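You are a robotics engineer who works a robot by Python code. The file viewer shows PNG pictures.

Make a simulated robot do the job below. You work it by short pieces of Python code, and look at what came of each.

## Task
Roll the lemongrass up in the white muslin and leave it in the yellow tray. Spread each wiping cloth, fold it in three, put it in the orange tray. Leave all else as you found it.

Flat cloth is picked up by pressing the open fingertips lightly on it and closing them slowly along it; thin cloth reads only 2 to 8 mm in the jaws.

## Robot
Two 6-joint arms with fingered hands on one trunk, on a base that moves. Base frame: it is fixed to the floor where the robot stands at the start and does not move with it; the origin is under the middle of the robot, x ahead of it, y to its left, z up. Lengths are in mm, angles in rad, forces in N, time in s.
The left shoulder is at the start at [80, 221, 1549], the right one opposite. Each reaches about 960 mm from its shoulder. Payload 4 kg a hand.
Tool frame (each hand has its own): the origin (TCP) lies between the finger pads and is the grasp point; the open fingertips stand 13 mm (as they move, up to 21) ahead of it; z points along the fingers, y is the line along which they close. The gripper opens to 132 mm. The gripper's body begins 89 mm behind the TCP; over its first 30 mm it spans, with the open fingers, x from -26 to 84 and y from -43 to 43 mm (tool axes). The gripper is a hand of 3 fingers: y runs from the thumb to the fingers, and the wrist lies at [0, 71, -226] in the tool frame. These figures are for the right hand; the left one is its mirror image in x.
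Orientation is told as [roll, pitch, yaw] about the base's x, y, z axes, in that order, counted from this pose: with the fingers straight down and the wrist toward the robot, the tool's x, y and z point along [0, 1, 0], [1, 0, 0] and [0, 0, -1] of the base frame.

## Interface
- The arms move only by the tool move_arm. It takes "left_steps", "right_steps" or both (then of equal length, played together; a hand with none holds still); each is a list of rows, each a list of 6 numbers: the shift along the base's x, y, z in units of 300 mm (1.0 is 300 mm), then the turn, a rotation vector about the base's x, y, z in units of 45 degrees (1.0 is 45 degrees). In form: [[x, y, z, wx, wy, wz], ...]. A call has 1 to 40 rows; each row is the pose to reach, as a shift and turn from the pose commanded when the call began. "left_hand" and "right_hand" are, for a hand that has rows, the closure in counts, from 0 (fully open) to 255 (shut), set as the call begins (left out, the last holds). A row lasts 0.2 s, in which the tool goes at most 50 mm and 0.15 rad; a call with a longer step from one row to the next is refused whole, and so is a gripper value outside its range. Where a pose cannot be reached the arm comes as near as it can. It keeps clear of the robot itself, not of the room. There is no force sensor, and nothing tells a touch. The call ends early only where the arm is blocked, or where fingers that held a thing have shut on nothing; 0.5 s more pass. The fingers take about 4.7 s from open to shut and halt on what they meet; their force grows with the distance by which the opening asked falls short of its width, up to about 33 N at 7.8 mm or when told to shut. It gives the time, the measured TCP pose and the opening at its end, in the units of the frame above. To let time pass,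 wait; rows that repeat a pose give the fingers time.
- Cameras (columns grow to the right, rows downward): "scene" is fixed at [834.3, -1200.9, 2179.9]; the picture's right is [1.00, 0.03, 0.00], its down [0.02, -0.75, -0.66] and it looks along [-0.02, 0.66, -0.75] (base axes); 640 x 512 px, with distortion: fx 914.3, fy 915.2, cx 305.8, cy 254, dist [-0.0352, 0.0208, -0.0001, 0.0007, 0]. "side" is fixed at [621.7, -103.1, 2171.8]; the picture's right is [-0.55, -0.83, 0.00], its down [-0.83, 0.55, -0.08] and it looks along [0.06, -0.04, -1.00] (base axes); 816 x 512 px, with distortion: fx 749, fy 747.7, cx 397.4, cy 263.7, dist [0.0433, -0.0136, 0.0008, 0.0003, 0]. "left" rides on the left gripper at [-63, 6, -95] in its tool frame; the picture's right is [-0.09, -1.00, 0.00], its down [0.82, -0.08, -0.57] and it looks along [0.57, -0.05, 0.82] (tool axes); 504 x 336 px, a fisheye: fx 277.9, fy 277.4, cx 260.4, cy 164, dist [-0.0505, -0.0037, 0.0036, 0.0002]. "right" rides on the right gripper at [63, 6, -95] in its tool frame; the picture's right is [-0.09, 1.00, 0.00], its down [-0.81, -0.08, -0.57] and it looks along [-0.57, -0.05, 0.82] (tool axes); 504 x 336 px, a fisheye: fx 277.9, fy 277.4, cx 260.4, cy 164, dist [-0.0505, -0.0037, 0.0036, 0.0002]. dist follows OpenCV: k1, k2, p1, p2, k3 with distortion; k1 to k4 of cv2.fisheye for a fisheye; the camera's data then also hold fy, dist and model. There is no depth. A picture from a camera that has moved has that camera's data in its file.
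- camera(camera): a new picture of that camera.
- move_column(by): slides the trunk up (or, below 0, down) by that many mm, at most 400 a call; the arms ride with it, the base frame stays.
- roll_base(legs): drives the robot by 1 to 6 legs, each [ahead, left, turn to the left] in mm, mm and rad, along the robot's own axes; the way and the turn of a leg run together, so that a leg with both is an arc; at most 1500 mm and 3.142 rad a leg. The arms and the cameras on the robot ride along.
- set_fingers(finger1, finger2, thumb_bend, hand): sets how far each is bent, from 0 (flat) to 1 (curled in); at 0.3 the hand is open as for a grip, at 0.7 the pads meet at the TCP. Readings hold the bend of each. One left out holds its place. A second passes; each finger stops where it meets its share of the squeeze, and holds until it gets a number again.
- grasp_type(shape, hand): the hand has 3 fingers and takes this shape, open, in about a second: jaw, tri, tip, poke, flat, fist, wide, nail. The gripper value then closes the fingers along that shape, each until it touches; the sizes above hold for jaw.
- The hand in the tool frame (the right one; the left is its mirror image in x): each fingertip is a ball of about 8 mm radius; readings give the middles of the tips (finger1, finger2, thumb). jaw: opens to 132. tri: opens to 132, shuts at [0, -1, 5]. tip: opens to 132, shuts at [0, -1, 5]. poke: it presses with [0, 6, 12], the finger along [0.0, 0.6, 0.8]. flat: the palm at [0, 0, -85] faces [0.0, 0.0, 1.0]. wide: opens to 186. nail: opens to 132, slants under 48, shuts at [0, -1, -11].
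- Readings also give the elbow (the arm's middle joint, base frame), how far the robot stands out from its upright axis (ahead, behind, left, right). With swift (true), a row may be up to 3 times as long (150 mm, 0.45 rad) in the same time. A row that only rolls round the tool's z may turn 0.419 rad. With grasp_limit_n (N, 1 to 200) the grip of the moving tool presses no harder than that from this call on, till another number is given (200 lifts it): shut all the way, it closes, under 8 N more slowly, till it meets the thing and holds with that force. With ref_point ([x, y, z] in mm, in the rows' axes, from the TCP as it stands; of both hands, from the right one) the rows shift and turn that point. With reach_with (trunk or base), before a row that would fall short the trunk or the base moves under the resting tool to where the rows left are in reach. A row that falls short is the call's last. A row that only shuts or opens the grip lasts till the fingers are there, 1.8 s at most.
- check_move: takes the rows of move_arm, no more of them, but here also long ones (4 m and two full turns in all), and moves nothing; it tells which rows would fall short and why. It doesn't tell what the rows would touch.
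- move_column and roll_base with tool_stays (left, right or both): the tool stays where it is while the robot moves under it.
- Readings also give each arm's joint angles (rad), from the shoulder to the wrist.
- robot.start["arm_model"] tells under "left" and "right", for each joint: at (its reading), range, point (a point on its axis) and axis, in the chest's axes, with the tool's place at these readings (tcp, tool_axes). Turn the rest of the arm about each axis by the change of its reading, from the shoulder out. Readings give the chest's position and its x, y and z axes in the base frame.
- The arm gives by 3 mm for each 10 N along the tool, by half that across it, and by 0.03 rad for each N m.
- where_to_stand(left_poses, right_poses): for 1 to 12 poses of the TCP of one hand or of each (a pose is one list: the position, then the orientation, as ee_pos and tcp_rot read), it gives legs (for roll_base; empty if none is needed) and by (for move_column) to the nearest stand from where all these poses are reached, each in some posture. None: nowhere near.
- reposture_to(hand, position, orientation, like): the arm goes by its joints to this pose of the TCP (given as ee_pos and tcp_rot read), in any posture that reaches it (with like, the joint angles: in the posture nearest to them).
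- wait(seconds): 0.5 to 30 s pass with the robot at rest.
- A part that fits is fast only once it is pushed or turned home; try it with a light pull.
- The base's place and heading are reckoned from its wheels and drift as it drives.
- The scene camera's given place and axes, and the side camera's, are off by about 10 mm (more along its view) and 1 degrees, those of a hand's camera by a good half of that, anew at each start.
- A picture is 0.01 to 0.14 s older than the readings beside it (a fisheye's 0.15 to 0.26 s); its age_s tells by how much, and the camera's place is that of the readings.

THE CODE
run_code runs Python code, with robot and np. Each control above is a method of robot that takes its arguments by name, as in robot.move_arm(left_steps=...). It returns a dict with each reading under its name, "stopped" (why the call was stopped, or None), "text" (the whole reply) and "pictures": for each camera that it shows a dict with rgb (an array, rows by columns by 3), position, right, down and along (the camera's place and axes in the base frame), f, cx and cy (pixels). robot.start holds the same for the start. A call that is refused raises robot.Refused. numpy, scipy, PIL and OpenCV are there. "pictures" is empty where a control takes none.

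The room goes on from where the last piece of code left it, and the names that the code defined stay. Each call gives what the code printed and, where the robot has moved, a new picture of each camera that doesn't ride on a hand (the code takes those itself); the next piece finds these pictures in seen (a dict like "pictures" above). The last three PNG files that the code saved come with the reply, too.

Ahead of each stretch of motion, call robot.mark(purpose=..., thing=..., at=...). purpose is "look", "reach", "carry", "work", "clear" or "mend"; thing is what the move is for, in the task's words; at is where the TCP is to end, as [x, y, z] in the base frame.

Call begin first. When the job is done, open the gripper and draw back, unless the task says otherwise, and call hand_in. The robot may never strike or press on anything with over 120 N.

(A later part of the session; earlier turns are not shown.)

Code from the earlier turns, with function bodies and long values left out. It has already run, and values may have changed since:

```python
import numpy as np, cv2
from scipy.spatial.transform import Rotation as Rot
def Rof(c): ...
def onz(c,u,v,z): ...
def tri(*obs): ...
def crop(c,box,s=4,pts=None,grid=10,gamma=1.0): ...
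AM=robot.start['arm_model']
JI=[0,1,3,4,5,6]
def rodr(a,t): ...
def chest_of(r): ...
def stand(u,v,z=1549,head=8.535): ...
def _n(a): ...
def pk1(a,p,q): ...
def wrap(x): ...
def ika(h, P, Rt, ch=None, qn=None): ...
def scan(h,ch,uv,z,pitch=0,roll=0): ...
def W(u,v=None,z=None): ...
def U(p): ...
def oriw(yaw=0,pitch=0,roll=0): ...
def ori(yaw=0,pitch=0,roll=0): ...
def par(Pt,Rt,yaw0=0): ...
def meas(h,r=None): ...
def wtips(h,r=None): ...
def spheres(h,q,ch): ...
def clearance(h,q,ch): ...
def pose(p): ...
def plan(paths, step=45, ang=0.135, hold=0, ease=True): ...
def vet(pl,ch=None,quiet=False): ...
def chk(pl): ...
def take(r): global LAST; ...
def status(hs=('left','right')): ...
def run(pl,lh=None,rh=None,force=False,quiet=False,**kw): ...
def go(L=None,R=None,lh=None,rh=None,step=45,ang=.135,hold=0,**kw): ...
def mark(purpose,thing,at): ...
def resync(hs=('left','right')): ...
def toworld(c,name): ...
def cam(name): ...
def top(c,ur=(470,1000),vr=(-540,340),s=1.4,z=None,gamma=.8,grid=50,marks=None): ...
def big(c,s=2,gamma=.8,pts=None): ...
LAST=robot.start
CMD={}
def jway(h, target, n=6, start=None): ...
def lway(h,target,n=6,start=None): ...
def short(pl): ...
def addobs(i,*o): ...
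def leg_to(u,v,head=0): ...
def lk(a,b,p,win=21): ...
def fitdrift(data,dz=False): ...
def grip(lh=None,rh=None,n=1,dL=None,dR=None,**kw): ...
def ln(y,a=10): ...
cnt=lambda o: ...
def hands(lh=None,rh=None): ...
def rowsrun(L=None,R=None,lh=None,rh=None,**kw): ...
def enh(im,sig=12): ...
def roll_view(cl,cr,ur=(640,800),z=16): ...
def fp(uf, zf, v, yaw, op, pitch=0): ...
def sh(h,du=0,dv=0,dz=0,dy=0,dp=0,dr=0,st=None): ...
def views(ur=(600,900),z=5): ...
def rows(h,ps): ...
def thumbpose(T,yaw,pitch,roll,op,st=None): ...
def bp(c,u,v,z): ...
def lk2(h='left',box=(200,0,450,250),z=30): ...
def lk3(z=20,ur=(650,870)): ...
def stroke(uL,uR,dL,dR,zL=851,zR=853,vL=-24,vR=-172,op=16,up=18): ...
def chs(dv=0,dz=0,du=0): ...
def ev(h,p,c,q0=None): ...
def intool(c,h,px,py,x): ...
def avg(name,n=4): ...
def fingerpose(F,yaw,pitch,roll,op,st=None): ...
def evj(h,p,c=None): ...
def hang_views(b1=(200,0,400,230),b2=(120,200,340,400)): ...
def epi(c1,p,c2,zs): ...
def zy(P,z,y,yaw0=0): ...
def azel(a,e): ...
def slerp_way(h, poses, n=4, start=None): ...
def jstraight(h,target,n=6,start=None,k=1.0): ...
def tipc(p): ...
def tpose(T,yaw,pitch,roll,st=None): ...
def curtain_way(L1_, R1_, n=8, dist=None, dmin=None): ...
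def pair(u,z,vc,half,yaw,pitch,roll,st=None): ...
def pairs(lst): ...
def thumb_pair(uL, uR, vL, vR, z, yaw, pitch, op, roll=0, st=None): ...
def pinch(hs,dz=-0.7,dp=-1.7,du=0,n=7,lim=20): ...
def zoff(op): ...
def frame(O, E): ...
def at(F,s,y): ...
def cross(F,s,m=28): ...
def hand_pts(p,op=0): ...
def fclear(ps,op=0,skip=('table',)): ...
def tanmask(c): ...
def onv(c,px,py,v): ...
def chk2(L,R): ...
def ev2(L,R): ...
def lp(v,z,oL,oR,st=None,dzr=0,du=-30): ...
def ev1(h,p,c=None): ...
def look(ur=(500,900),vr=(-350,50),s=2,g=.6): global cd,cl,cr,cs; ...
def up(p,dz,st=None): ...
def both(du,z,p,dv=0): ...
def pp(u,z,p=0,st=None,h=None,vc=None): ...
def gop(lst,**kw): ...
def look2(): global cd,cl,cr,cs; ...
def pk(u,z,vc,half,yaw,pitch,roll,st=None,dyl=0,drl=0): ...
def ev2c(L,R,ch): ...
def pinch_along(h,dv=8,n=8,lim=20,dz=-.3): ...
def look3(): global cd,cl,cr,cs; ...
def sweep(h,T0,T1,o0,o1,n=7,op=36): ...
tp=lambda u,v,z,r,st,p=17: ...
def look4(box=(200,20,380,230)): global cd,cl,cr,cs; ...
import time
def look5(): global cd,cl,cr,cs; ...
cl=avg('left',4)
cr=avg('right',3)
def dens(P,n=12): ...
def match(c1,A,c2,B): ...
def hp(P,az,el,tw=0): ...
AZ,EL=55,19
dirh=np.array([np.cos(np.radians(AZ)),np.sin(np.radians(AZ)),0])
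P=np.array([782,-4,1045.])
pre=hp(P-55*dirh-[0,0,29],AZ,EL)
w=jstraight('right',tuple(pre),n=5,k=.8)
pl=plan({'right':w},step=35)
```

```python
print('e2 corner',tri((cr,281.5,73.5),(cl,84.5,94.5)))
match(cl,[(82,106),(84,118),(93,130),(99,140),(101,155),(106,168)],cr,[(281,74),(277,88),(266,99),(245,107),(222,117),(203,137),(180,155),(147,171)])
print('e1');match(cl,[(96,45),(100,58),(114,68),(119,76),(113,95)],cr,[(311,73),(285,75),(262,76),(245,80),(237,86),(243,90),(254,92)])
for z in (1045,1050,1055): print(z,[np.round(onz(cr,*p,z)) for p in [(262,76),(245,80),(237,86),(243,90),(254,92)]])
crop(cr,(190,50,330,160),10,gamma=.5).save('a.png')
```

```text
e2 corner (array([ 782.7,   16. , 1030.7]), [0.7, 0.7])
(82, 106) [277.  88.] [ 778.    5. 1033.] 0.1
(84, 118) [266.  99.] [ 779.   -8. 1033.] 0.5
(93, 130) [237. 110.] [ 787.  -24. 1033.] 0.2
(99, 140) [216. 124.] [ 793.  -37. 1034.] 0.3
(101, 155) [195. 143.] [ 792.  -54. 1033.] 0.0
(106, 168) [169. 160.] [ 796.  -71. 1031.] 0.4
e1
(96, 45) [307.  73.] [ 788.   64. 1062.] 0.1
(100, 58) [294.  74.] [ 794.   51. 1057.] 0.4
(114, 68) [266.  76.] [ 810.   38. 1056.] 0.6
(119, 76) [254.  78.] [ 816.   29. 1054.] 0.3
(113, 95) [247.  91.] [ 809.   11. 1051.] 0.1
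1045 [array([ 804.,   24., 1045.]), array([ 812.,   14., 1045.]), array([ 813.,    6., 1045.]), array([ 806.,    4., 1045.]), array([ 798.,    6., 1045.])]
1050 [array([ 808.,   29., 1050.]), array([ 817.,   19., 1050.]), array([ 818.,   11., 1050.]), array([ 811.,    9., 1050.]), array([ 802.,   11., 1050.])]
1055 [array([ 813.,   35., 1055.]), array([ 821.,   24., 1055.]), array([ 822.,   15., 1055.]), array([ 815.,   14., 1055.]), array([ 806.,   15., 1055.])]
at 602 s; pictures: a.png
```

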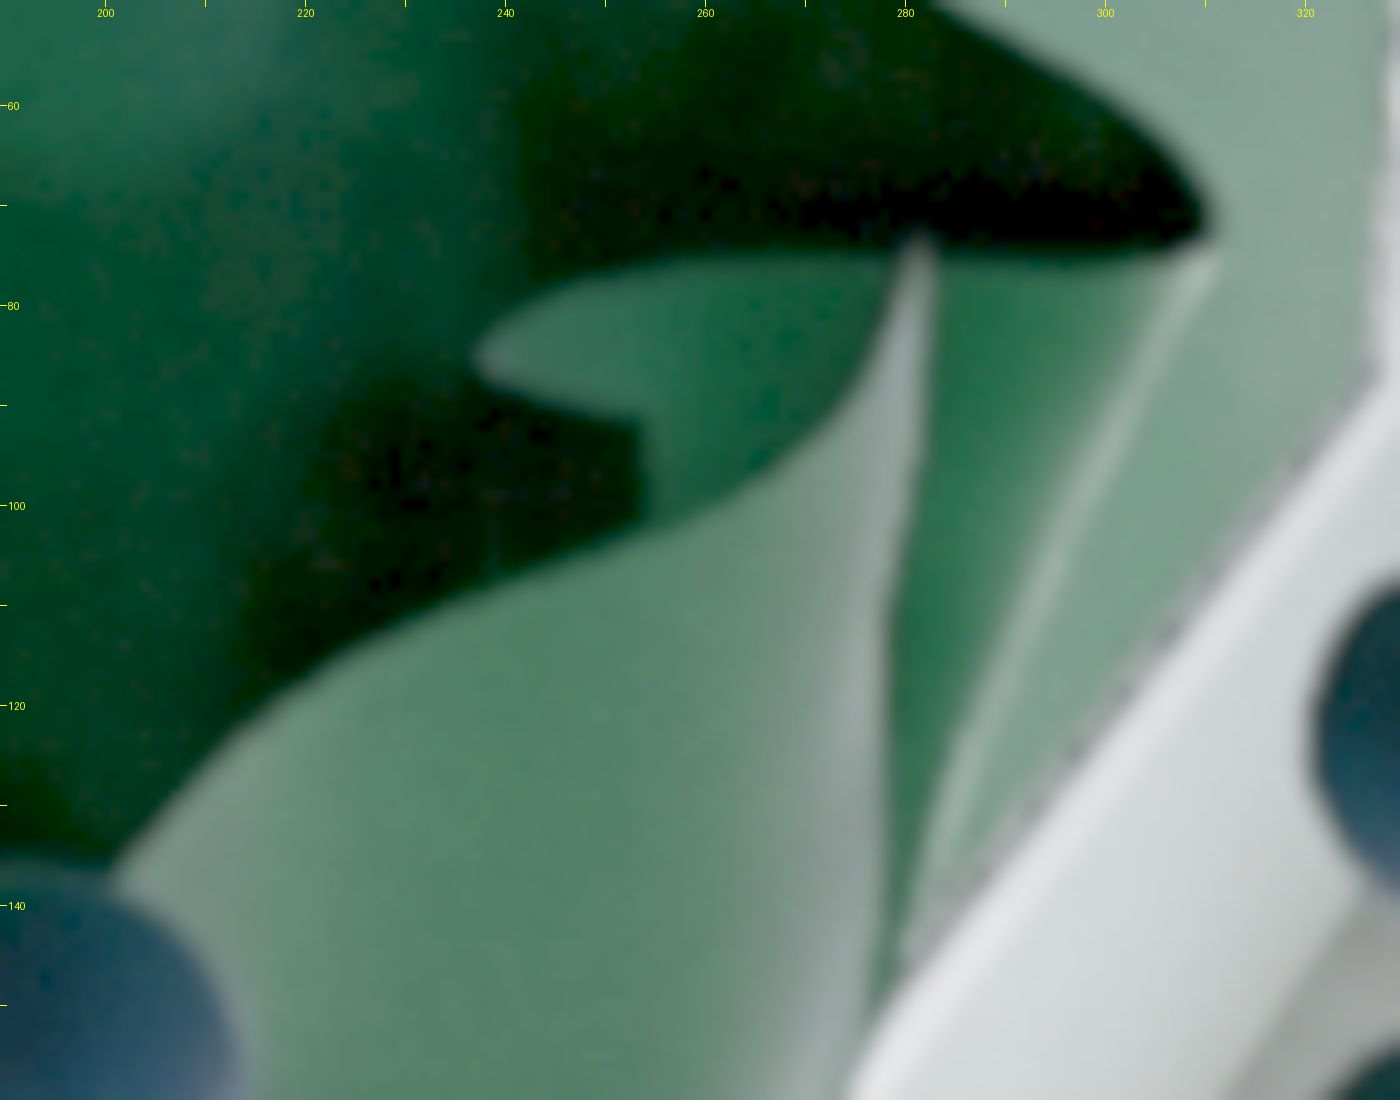

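```python
P=np.array([783,-4.5,1048.5])
w=[tuple(hp(P-22*dirh-[0,0,32],AZ,EL+1))+(16,),tuple(hp(P-6*dirh-[0,0,24],AZ,EL+2))+(12,),tuple(hp(P,AZ,EL+3))+(10,)]
pl=plan({'right':w});assert not short(pl);run(pl)
time.sleep(1);look5();crop(cl,(30,10,320,260),5,gamma=.7).save('c.png')
print(np.round(wtips('right')))
```

```text
right: 7 rows, limit margin(row,joint) (np.float64(0.309), 0, 4), reach 32, dq 0.06, clear 59 wrist/table, q [-0.79, 0.02, 0.0, 0.94, -2.51, -1.04, 1.3]
t 603.7 chest [ 311.  -134.2 1561.4]
 right at [ 778.4   -7.3 1047.2  144.7   64.5   91.3] err [-2.   1.   0.6 -0.3  0.2 -0.4] open 43.9 bend [0.57, 0.57, 0.57] tipz [208.4 230.  219.6]
[[ 760.   17. 1038.]
 [ 753.   11. 1060.]
 [ 806.  -22. 1050.]]
at 604 s; pictures: scene, side, a.png, b.png, c.png
```

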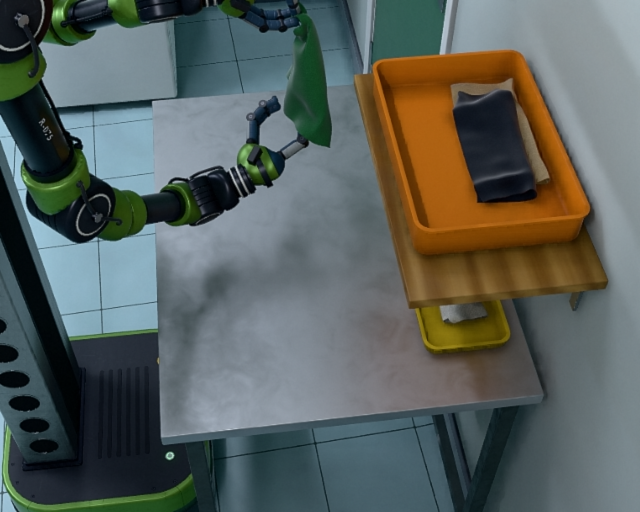

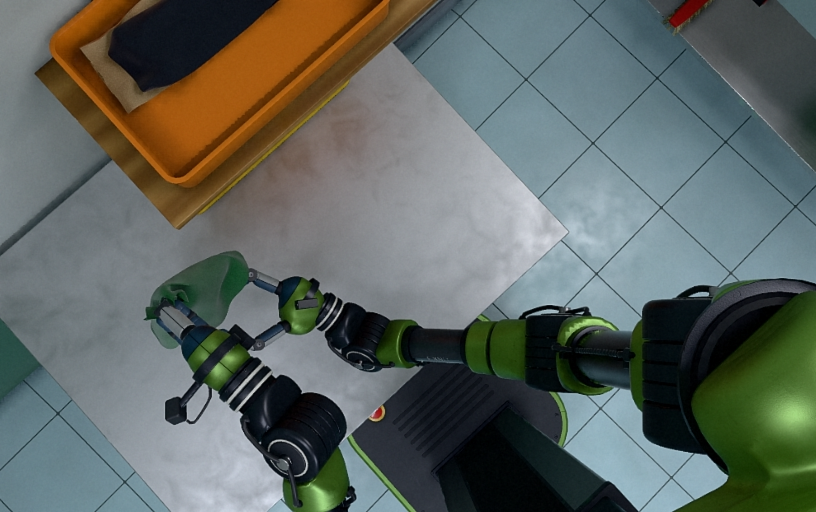

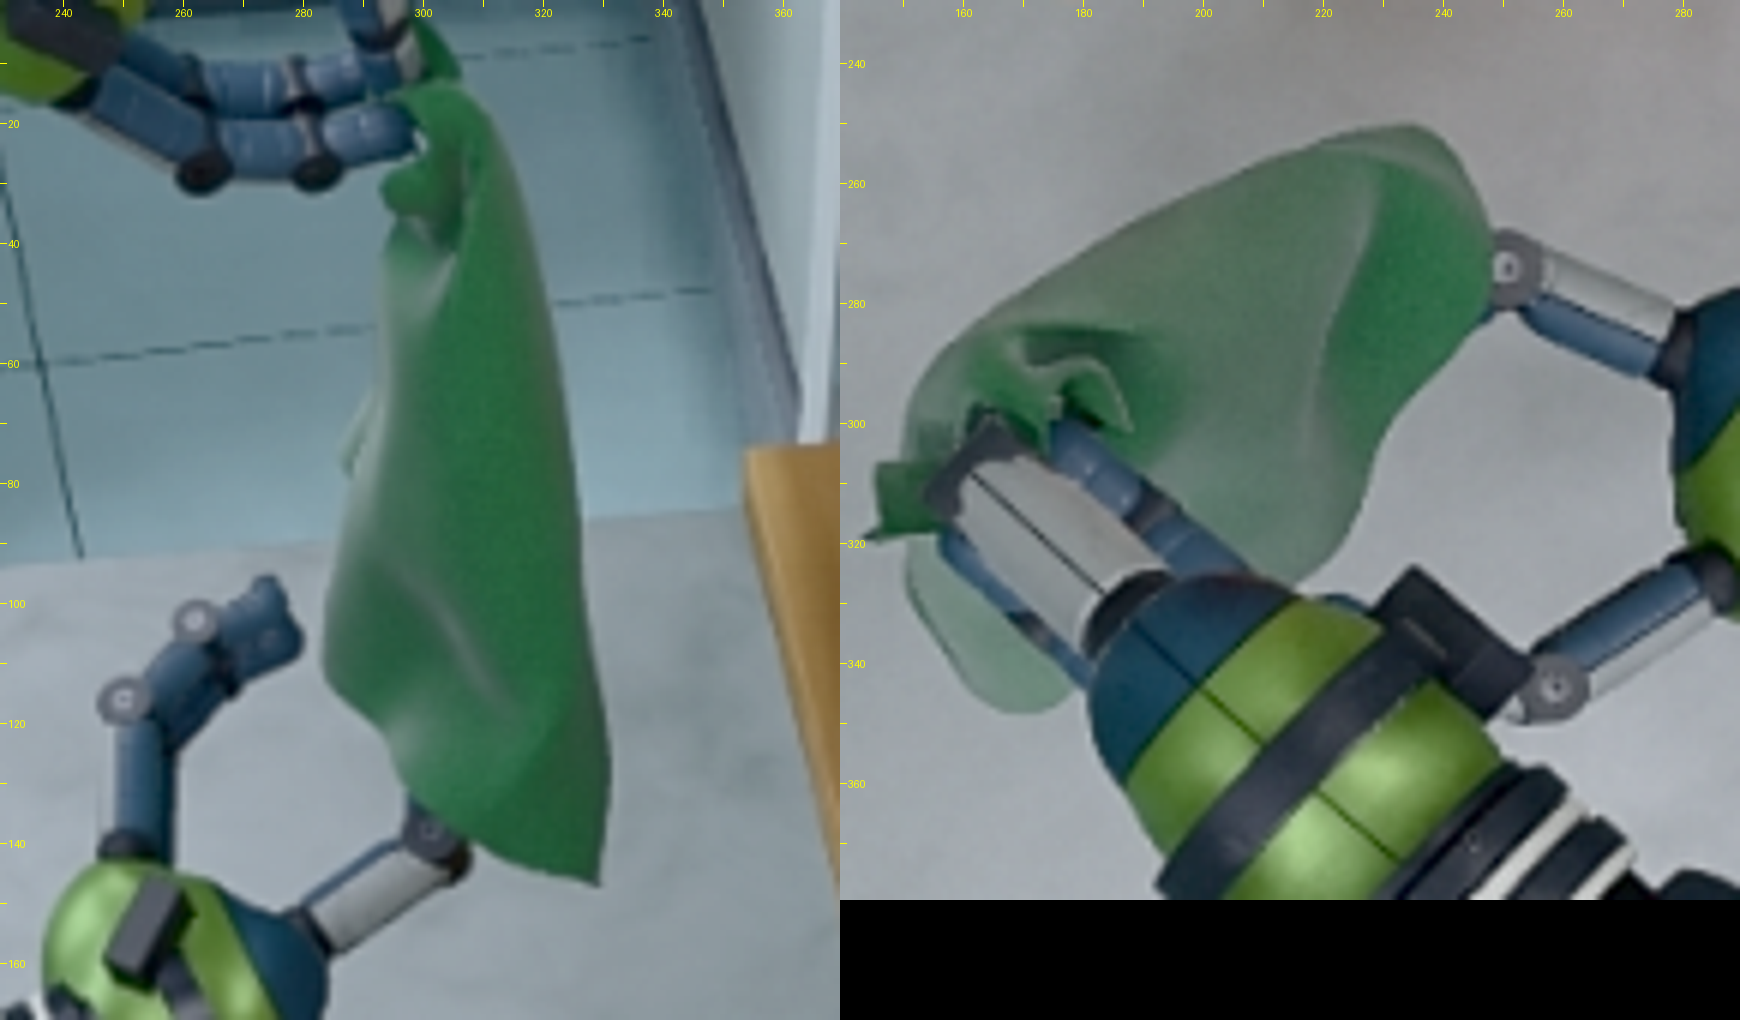

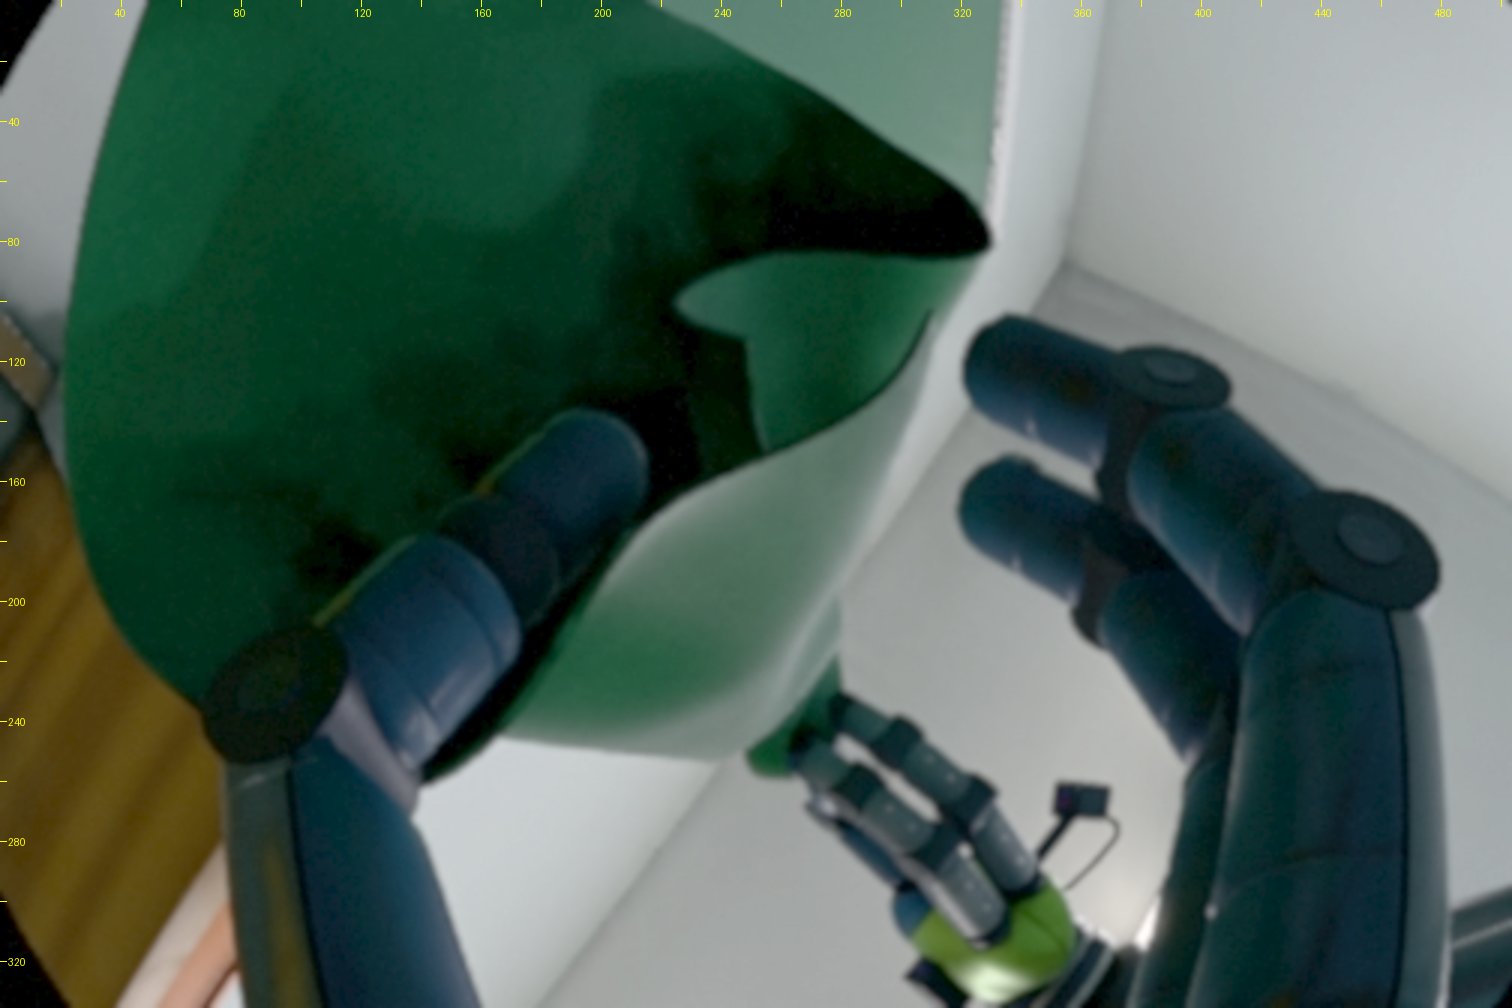

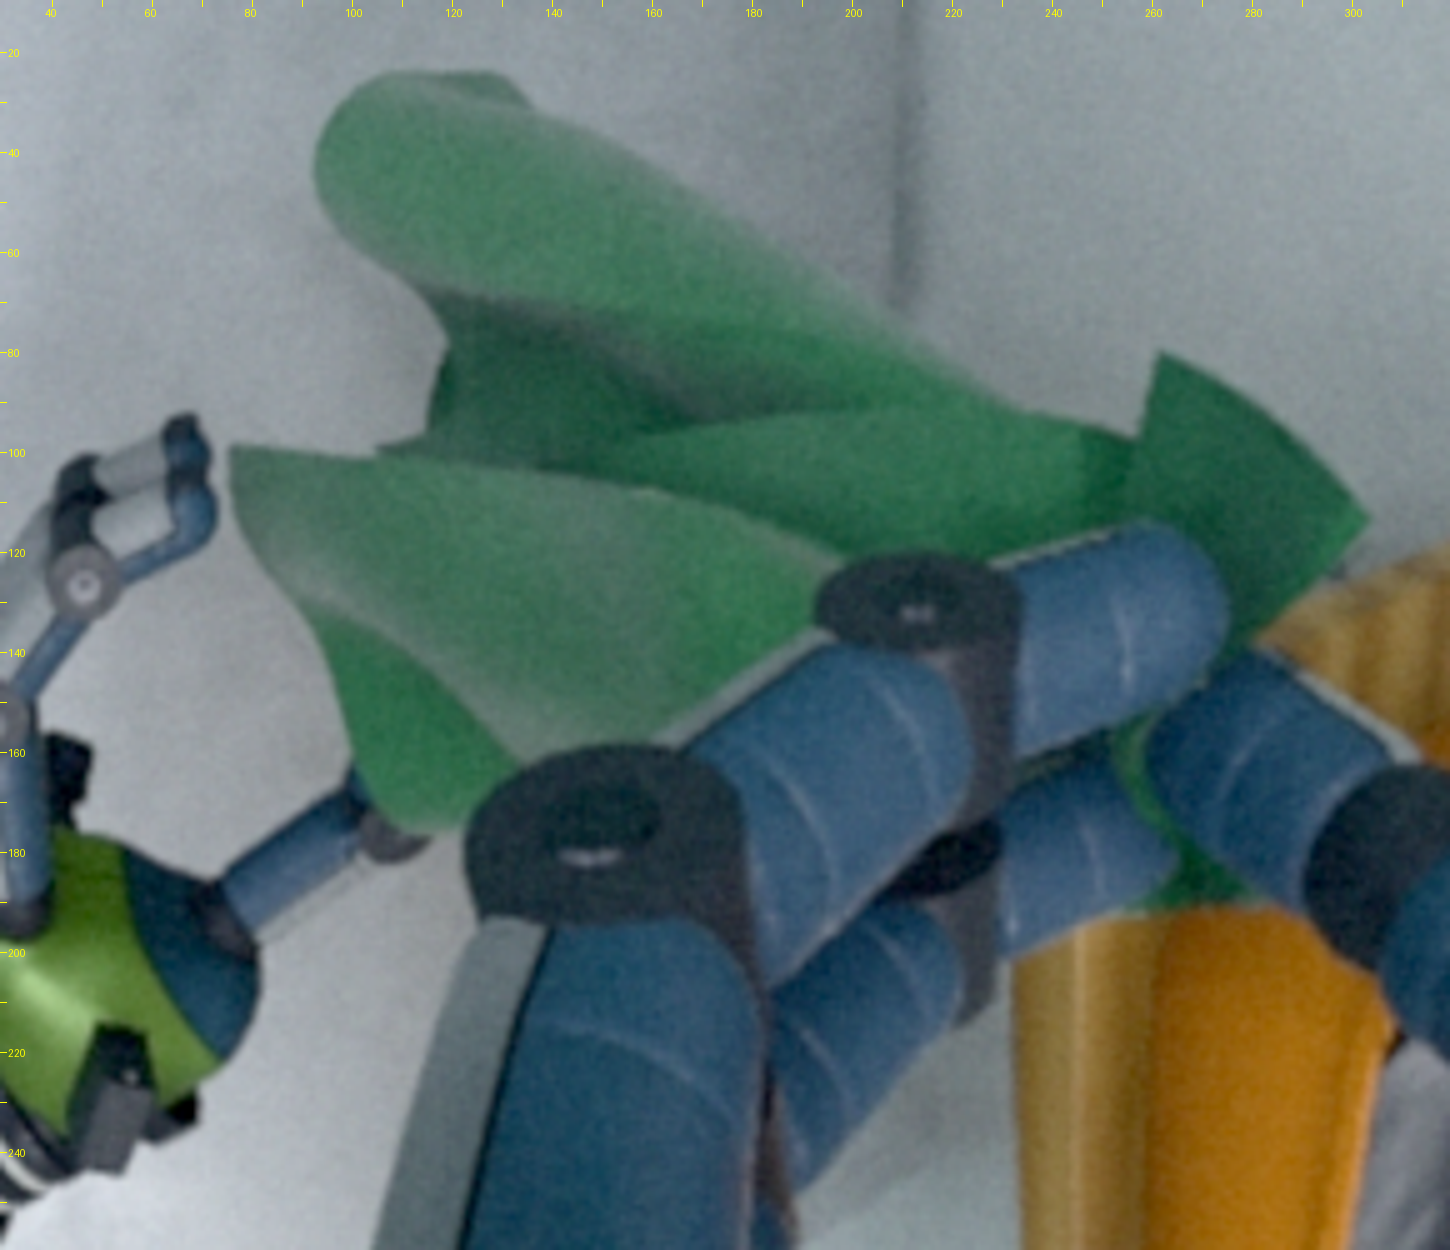

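```python
print('corner',tri((cr,310,104),(cl,75.5,98.5)))
match(cl,[(76,108),(79,116),(84,124),(90,131),(94,140),(97,150)],cr,[(310,104),(300,122),(285,135),(268,145),(250,152),(228,163),(212,177),(195,200),(180,222)])
print(np.round(tipc(meas('right'))))
```

```text
corner (array([ 771.7,   14.5, 1033. ]), [0.2, 0.2])
(76, 108) [300. 122.] [ 771.    5. 1034.] 0.1
(79, 116) [282. 137.] [ 773.   -4. 1035.] 0.0
(84, 124) [256. 150.] [ 778.  -14. 1034.] 0.1
(90, 131) [228. 163.] [ 783.  -23. 1035.] 0.2
(94, 140) [206. 185.] [ 786.  -34. 1037.] 0.3
(97, 150) [190. 207.] [ 786.  -44. 1040.] 0.4
[ 781.   -4. 1049.]
at 604 s; pictures: none, as the robot has not moved
```

```python
a=CMD['right'].copy()
pl={'right':np.array([a+np.r_[-1.5,-6,2.5,0,0,0]*min(1,(i+1)/3) for i in range(10)])}
run(pl,rh=255,grasp_limit_n=25)
look5();crop(cl,(30,10,320,260),5,gamma=.7).save('c.png')
```

```text
right: 10 rows, limit margin(row,joint) (np.float64(0.347), 2, 4), reach 49, dq 0.01, clear 83 wrist/table, q [-0.78, -0.0, 0.0, 0.98, -2.52, -1.03, 1.3]
t 606.9 chest [ 311.1 -134.1 1561.4]
 right at [ 777.   -13.1 1049.8  144.7   64.5   91.3] err [-1.8  1.2  0.7 -0.3  0.2 -0.4] open 0.0 bend [0.71, 0.71, 0.7] tipz [211.3 233.5 221.9]
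at 608 s; pictures: scene, side, a.png, b.png, c.png
```

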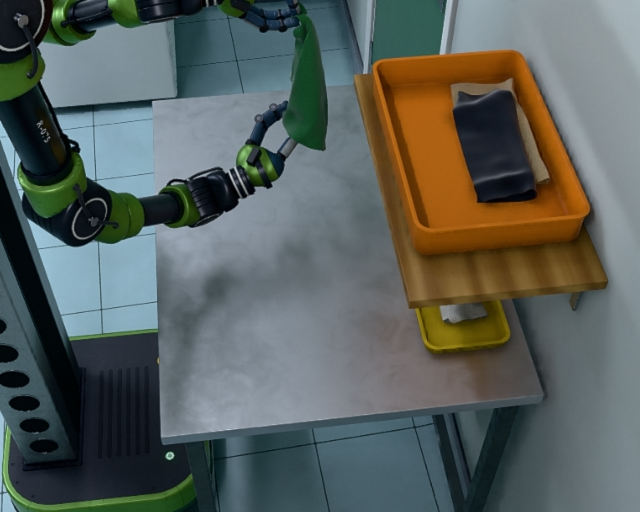

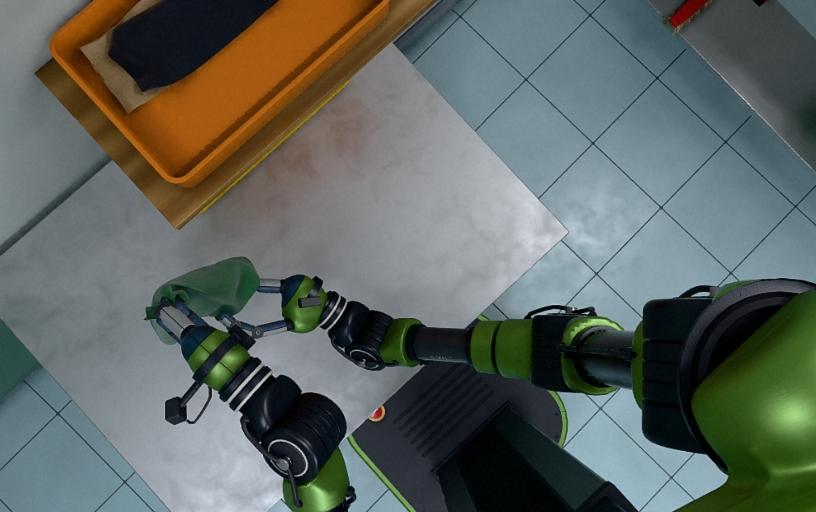

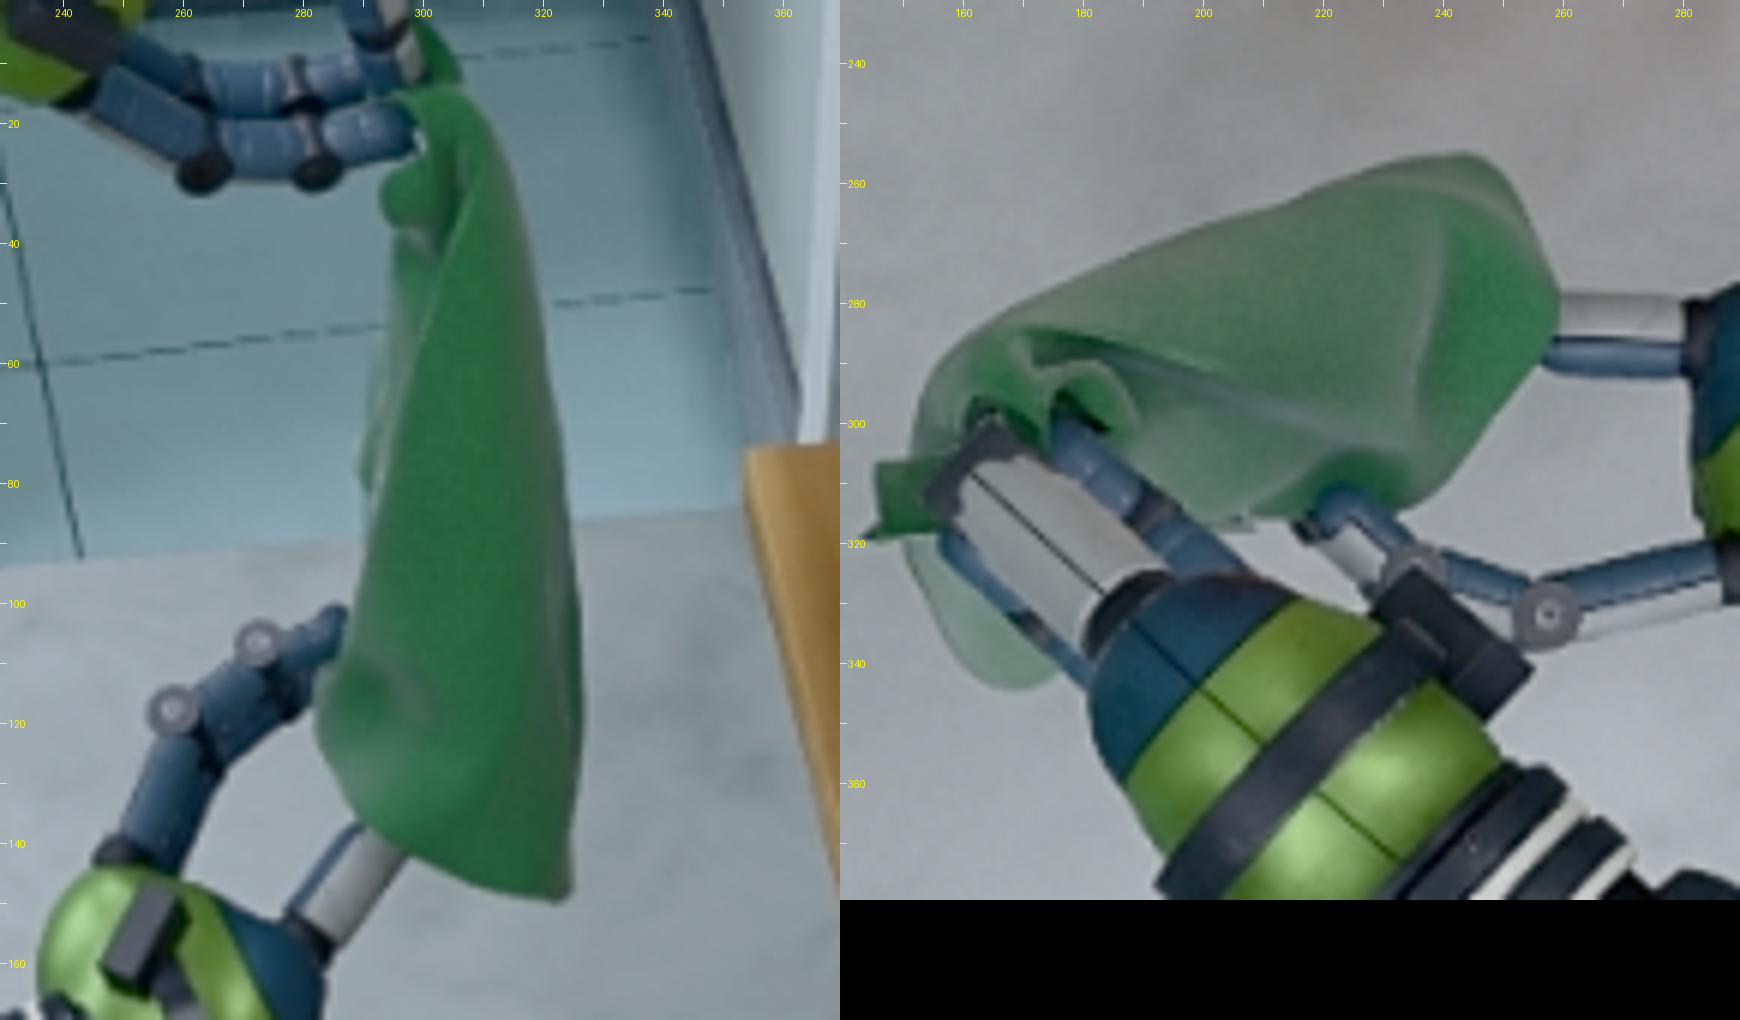

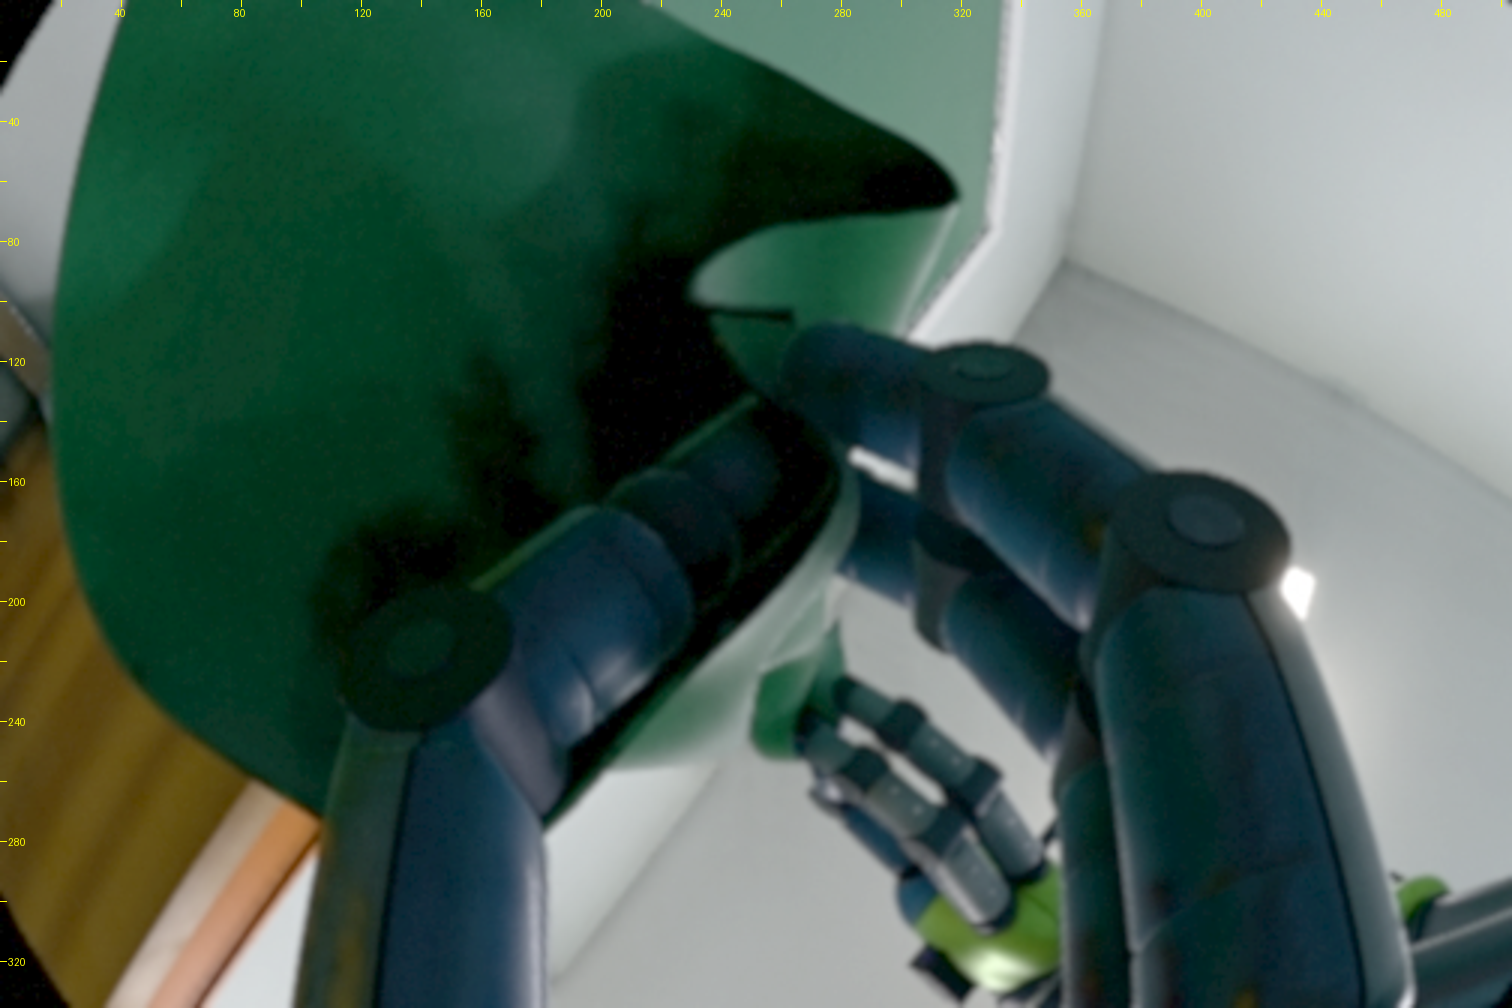

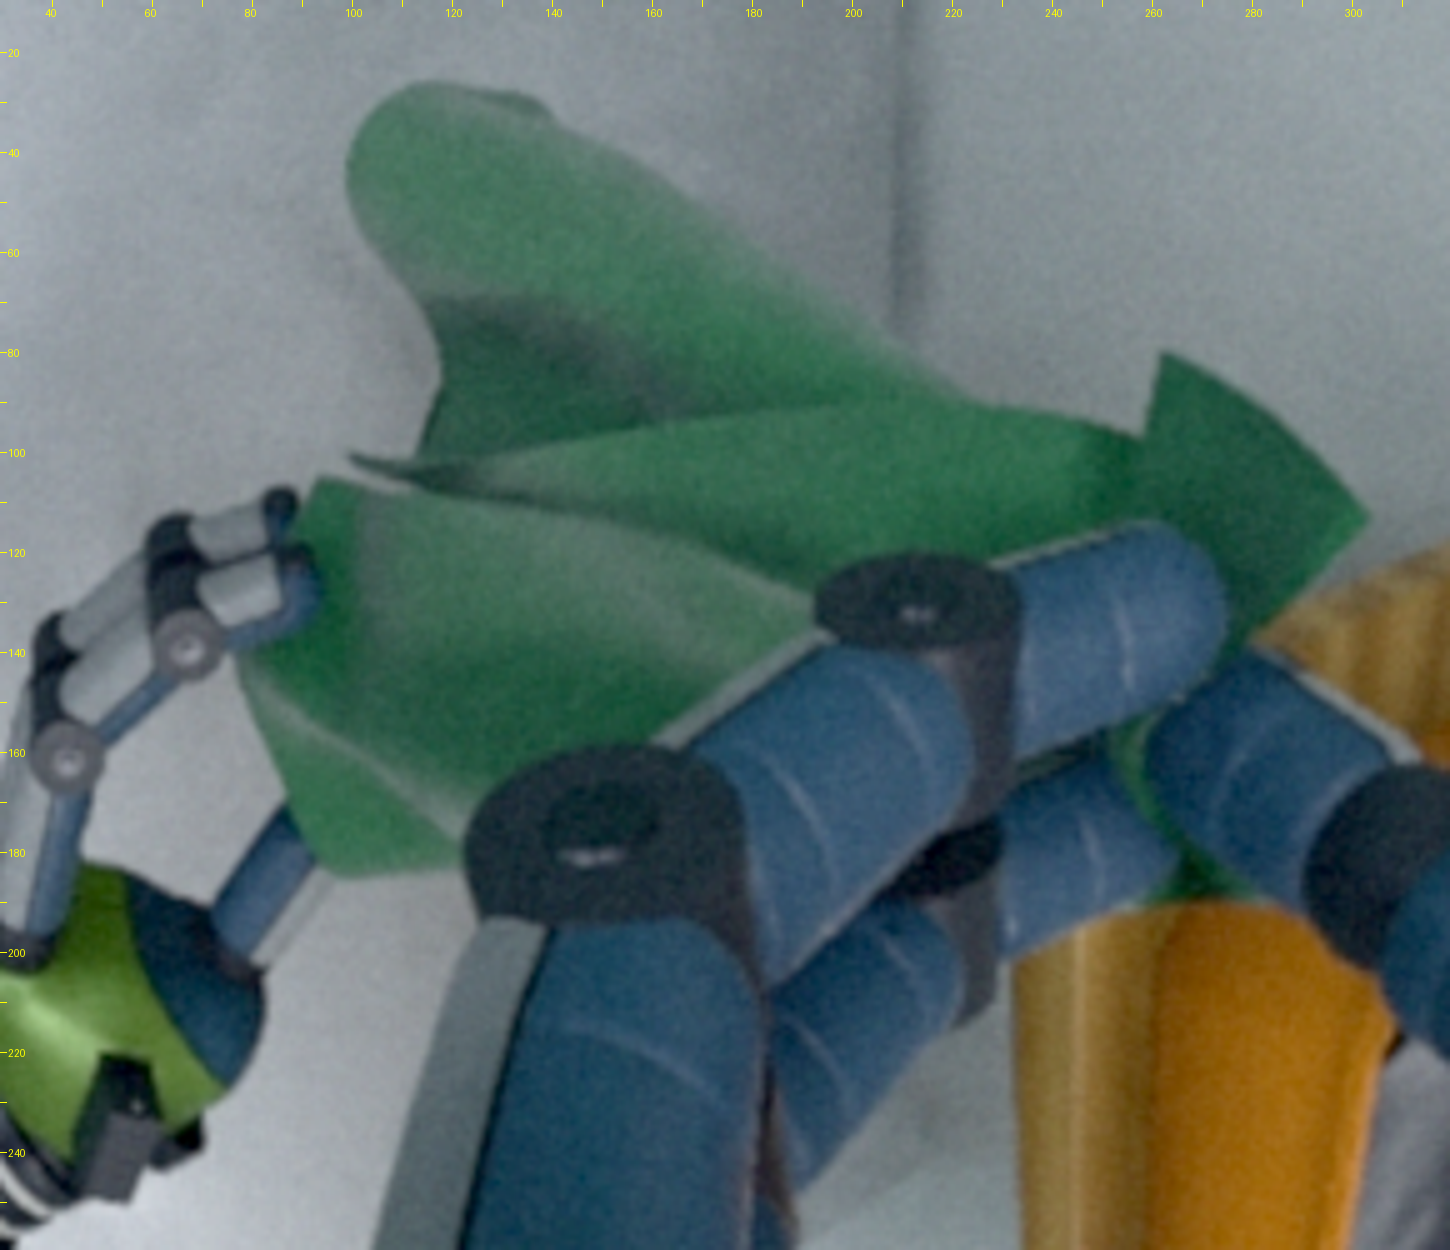

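```python
def tilt(yaw,t,az): return (yaw,t*np.cos(np.radians(az)),t*np.sin(np.radians(az)))
def angto(o,o2): return np.degrees(np.linalg.norm(Rot.from_matrix(oriw(*o)@oriw(*o2).T).as_rotvec()))
for T in [(865,-10,1065),(830,80,950),(785,180,842)]:
    res=[]
    for y in range(-245,-180,5):
        for p in range(-10,61,10):
            for r in range(-30,51,10):
                m,rs,q=ev1('left',tpose(T,y,p,r))
                if m>.1 and rs>10 and q[6]<0: res.append((round(angto((y,p,r),(-245,0,0))),(y,p,r),float(m),rs,q[4:]))
    res.sort();print(T);[print('  ',x) for x in res[:5]]
for T in [(661,-105,1065),(626,-15,950),(581,85,845)]:
    print(T)
    for t in (45,60,75,90): print('  ',t,ev1('right',tpose(T,*tilt(115,t,115))),ev1('right',tpose(T,*tilt(115,t,95))))
```

```text
(865, -10, 1065)
   (0, (-245, 0, 0), 0.32, 198, [-2.55, 1.56, -0.94])
   (5, (-240, 0, 0), 0.28, 202, [-2.58, 1.52, -0.87])
   (10, (-245, -10, 0), 0.33, 164, [-2.53, 1.68, -0.87])
   (10, (-245, 0, -10), 0.47, 191, [-2.35, 1.54, -0.99])
   (10, (-245, 0, 10), 0.12, 198, [-2.74, 1.59, -0.91])
(830, 80, 950)
   (0, (-245, 0, 0), 0.39, 156, [-2.47, 1.44, -1.29])
   (5, (-240, 0, 0), 0.37, 160, [-2.49, 1.39, -1.21])
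   (10, (-245, -10, 0), 0.36, 126, [-2.51, 1.55, -1.19])
   (10, (-245, 0, -10), 0.52, 140, [-2.29, 1.49, -1.36])
   (10, (-245, 0, 10), 0.19, 163, [-2.67, 1.4, -1.21])
(785, 180, 842)
   (0, (-245, 0, 0), 0.44, 89, [-2.43, 1.36, -1.71])
   (5, (-240, 0, 0), 0.44, 93, [-2.42, 1.31, -1.64])
   (10, (-245, -10, 0), 0.36, 66, [-2.5, 1.43, -1.58])
   (10, (-245, 0, -10), 0.55, 67, [-2.29, 1.46, -1.79])
   (10, (-245, 0, 10), 0.27, 104, [-2.59, 1.26, -1.61])
(661, -105, 1065)
   45 (np.float64(-0.18), 266, [-0.43, -0.04, 0.0, 1.99, -3.05, 1.95, 1.6]) (np.float64(-0.25), 311, [-0.47, -0.21, 0.0, 2.15, -3.11, 1.69, 1.7])
   60 (np.float64(0.09), 239, [-0.29, -0.05, 0.0, 1.89, -2.78, 1.88, 1.52]) (np.float64(0.04), 294, [-0.3, -0.27, 0.0, 2.09, -2.83, 1.51, 1.58])
   75 (np.float64(0.18), 200, [-0.18, -0.04, 0.0, 1.74, -2.53, 1.83, 1.43]) (np.float64(0.34), 259, [-0.16, -0.29, 0.0, 1.96, -2.53, 1.39, 1.42])
   90 (np.float64(0.21), 153, [-0.11, -0.01, 0.0, 1.54, -2.3, 1.79, 1.33]) (np.float64(0.64), 211, [-0.07, -0.28, 0.0, 1.78, -2.22, 1.33, 1.23])
(626, -15, 950)
   45 (np.float64(-0.19), 175, [-0.69, -0.02, 0.0, 1.63, -3.05, 1.59, 1.83]) (np.float64(0.65), 209, [-0.78, -0.17, 0.0, 1.78, -0.05, -1.36, -1.14])
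   60 (np.float64(0.07), 153, [-0.55, -0.04, 0.0, 1.54, -2.79, 1.47, 1.66]) (np.float64(-0.06), 196, [-0.64, -0.23, 0.0, 1.72, -2.92, 1.11, 1.83])
   75 (np.float64(0.34), 117, [-0.44, -0.01, 0.0, 1.37, -2.52, 1.4, 1.45]) (np.float64(0.31), 163, [-0.52, -0.25, 0.0, 1.59, -2.55, 0.92, 1.54])
   90 (np.float64(0.62), 69, [-0.37, 0.07, 0.0, 1.1, -2.24, 1.36, 1.21]) (np.float64(0.77), 117, [-0.43, -0.21, 0.0, 1.37, -2.09, 0.84, 1.14])
(581, 85, 845)
   45 (np.float64(-0.2), 68, [-0.95, 0.17, 0.0, 1.09, -3.06, 1.22, 2.05]) (np.float64(0.81), 94, [-1.06, 0.04, 0.0, 1.24, -0.13, -1.06, -0.81])
   60 (np.float64(0.1), 53, [-0.84, 0.16, 0.0, 0.98, -2.76, 1.04, 1.79]) (np.float64(-0.19), 85, [-0.98, -0.02, 0.0, 1.19, -3.05, 0.74, 2.17])
   75 (np.float64(0.5), 20, [-0.74, 0.24, 0.0, 0.69, -2.36, 0.9, 1.38]) (np.float64(0.35), 56, [-0.89, -0.01, 0.0, 1.01, -2.52, 0.44, 1.68])
   90 (np.float64(0.18), -25, [-0.67, 0.42, 0.0, 0.21, -1.88, 0.9, 0.83]) (np.float64(0.54), 12, [-0.83, 0.14, 0.0, 0.57, -1.29, 0.45, 0.46])
at 608 s; pictures: none, as the robot has not moved
```

```python
def nb(h,p,s0,c=None):
    # joints in the branch with joint 5 negative, joint 6 unwrapped so that q4+q6 is near s0
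    c=c or chest_of(LAST);q,m,r=ika(h,*pose(np.array(p[:6],float)),c,np.array(LAST[h+'_joint angles']));q=np.array(q)
    if q[5]>0: q[4]+=np.pi if q[4]<0 else -np.pi;q[5]*=-1;q[6]+=np.pi
    q[6]+=2*np.pi*np.round((s0-q[4]-q[6])/(2*np.pi));rg=np.array(AM[h]['range'])
    return round(float(np.minimum(q-rg[:,0],rg[:,1]-q)[JI].min()),2),round(r),np.round(q[3:],2).tolist()
for T in [(870,0,1065),(850,-150,1065),(770,190,842),(770,50,842),(760,-50,842)]:
    print(T)
    for p,r in [(0,0),(15,0),(15,15),(30,15),(0,20)]:
        ys=[y for y in range(-260,-160,3) if nb('left',tpose(T,y,p,r),-3.3)[0]>.06]
        print('   ',p,r,min(ys) if ys else None,nb('left',tpose(T,min(ys),p,r),-3.3) if ys else '')
for T in [(748,-63,833),(700,-150,833),(700,-230,833)]:
    print(T,max(y for y in range(150,260,2) if nb('right',T+(y,0,0),-3)[0]>.06))
```

```text
(870, 0, 1065)
    0 0 -179 (0.08, 221, [1.82, -0.15, -1.29, -2.92])
    15 0 -182 (0.08, 253, [1.94, -0.2, -0.99, -2.92])
    15 15 -185 (0.08, 236, [1.88, -0.49, -1.05, -2.92])
    30 15 -191 (0.13, 248, [1.92, -0.61, -0.73, -2.87])
    0 20 -179 (0.1, 194, [1.72, -0.53, -1.35, -2.9])
(850, -150, 1065)
    0 0 -194 (0.12, 196, [1.72, -0.18, -1.27, -2.88])
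    15 0 -200 (0.07, 225, [1.84, -0.28, -1.01, -2.93])
    15 15 -200 (0.09, 197, [1.73, -0.53, -1.15, -2.91])
    30 15 -206 (0.13, 210, [1.78, -0.71, -0.89, -2.88])
    0 20 -194 (0.11, 154, [1.54, -0.5, -1.4, -2.89])
(770, 190, 842)
    0 0 None 
    15 0 None 
    15 15 -173 (0.2, 135, [1.46, -0.54, -0.26, -2.8])
    30 15 -170 (0.15, 117, [1.37, -2.72, -0.2, -0.56])
    0 20 -173 (0.15, 126, [1.41, -0.55, -0.61, -2.85])
(770, 50, 842)
    0 0 -179 (0.08, 139, [1.48, -0.15, -0.66, -2.92])
    15 0 -182 (0.19, 145, [1.5, -0.29, -0.31, -2.81])
    15 15 -197 (0.14, 138, [1.47, -0.57, -0.41, -2.86])
    30 15 -212 (0.16, 130, [1.43, -0.84, -0.06, -2.84])
    0 20 -191 (0.14, 123, [1.4, -0.51, -0.76, -2.87])
(760, -50, 842)
    0 0 -194 (0.07, 132, [1.44, -0.14, -0.66, -2.93])
    15 0 -200 (0.19, 138, [1.47, -0.37, -0.34, -2.81])
    15 15 -212 (0.08, 129, [1.43, -0.54, -0.53, -2.92])
    30 15 -227 (0.07, 124, [1.4, -0.79, -0.27, -2.93])
    0 20 -203 (0.12, 108, [1.32, -0.46, -0.84, -2.88])
(748, -63, 833) 212
(700, -150, 833) 206
(700, -230, 833) 196
at 608 s; pictures: none, as the robot has not moved
```

```python
FA=-63;dv_=np.array([np.cos(np.radians(FA-90)),np.sin(np.radians(FA-90)),0]);gv=np.array([np.cos(np.radians(FA+180)),np.sin(np.radians(FA+180)),0])
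E=np.array([738,40,0.])
def LT(back,z): return E-gv*back+[0,0,z]
D=215
for back,z in [(228,1085),(190,1020),(110,945),(0,843)]:
    T=LT(back,z);print('L',np.round(T))
    for o in [(-195,20,0),(-200,25,10),(-205,30,15),(-200,18,15)]: print('   ',o,nb('left',tpose(T,*o),-3.3),round(fclear([tpose(T,*o)])[0]))
    T=T+dv_*D;print('R',np.round(T))
    for t,az in [(45,75),(45,100),(60,75),(60,100),(75,90)]: print('   ',t,az,nb('right',tpose(T,*tilt(117,t,az)),-1.3),chk2(tpose(T-dv_*D,-200,25,10),tpose(T,*tilt(117,t,az))).split('gap')[1])
```

```text
L [ 842. -163. 1085.]
    (-195, 20, 0) (0.25, 239, [1.89, -0.46, -1.0, -2.75]) 14
    (-200, 25, 10) (0.2, 226, [1.84, -0.63, -1.01, -2.81]) 21
    (-205, 30, 15) (0.14, 220, [1.82, -0.73, -0.96, -2.86]) 27
    (-200, 18, 15) (0.11, 210, [1.78, -0.59, -1.16, -2.89]) 12
R [ 650. -261. 1085.]
    45 75 (0.17, 387, [2.39, 0.13, -1.4, -1.94])  81 clr 56
    45 100 (0.17, 345, [2.26, 0.16, -1.83, -2.0])  71 clr 56
    60 75 (0.28, 355, [2.29, 0.49, -1.33, -2.16])  110 clr 56
    60 100 (0.17, 306, [2.13, 0.43, -1.84, -2.08])  106 clr 56
    75 90 (0.33, 280, [2.04, 0.73, -1.67, -2.2])  134 clr 56
L [ 824. -129. 1020.]
    (-195, 20, 0) (0.31, 223, [1.83, -0.47, -0.82, -2.7]) 54
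    (-200, 25, 10) (0.29, 210, [1.78, -0.68, -0.84, -2.71]) 60
    (-205, 30, 15) (0.27, 203, [1.75, -0.8, -0.81, -2.73]) 67
    (-200, 18, 15) (0.19, 199, [1.73, -0.61, -1.01, -2.81]) 59
R [ 633. -227. 1020.]
    45 75 (0.33, 339, [2.24, 0.04, -1.17, -1.76])  82 clr 69
    45 100 (0.4, 307, [2.13, 0.13, -1.6, -1.91])  74 clr 69
    60 75 (0.43, 308, [2.14, 0.46, -1.05, -2.11])  111 clr 69
    60 100 (0.4, 271, [2.01, 0.41, -1.61, -2.06])  106 clr 69
    75 90 (0.56, 241, [1.9, 0.72, -1.45, -2.26])  135 clr 69
L [788. -58. 945.]
    (-195, 20, 0) (0.27, 209, [1.77, -0.44, -0.56, -2.73]) 136
    (-200, 25, 10) (0.39, 198, [1.73, -0.75, -0.6, -2.61]) 142
    (-205, 30, 15) (0.44, 189, [1.69, -0.93, -0.59, -2.56]) 148
    (-200, 18, 15) (0.24, 193, [1.71, -0.64, -0.78, -2.76]) 142
R [ 596. -156.  945.]
    45 75 (0.55, 275, [2.02, -0.23, -0.99, -1.18])  83 clr 127
    45 100 (0.61, 256, [1.95, 0.07, -1.34, -1.6])  78 clr 127
    60 75 (0.52, 247, [1.92, 0.17, -0.66, -1.55])  111 clr 123
    60 100 (0.73, 225, [1.84, 0.39, -1.27, -1.88])  107 clr 127
    75 90 (0.69, 193, [1.71, 0.77, -1.06, -2.21])  135 clr 108
L [738.  40. 843.]
    (-195, 20, 0) (-0.56, 155, [1.55, 0.29, -0.17, -3.56]) 263
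    (-200, 25, 10) (0.7, 147, [1.51, -1.11, -0.17, -2.3]) 264
    (-205, 30, 15) (0.79, 137, [1.47, -1.64, -0.23, -1.88]) 267
    (-200, 18, 15) (0.3, 151, [1.53, -0.73, -0.38, -2.71]) 263
R [546. -58. 843.]
    45 75 (0.71, 163, [1.59, -0.49, -0.98, -0.47])  87 clr 58
    45 100 (0.85, 159, [1.57, -0.03, -1.05, -1.11])  83 clr 61
    60 75 (0.72, 141, [1.48, -0.64, -0.6, -0.23])  115 clr 36
    60 100 (0.83, 136, [1.46, 0.32, -0.82, -1.46])  111 clr 36
    75 90 (0.8, 102, [1.29, 0.88, -0.42, -1.95])  139 clr 7
at 608 s; pictures: none, as the robot has not moved
```

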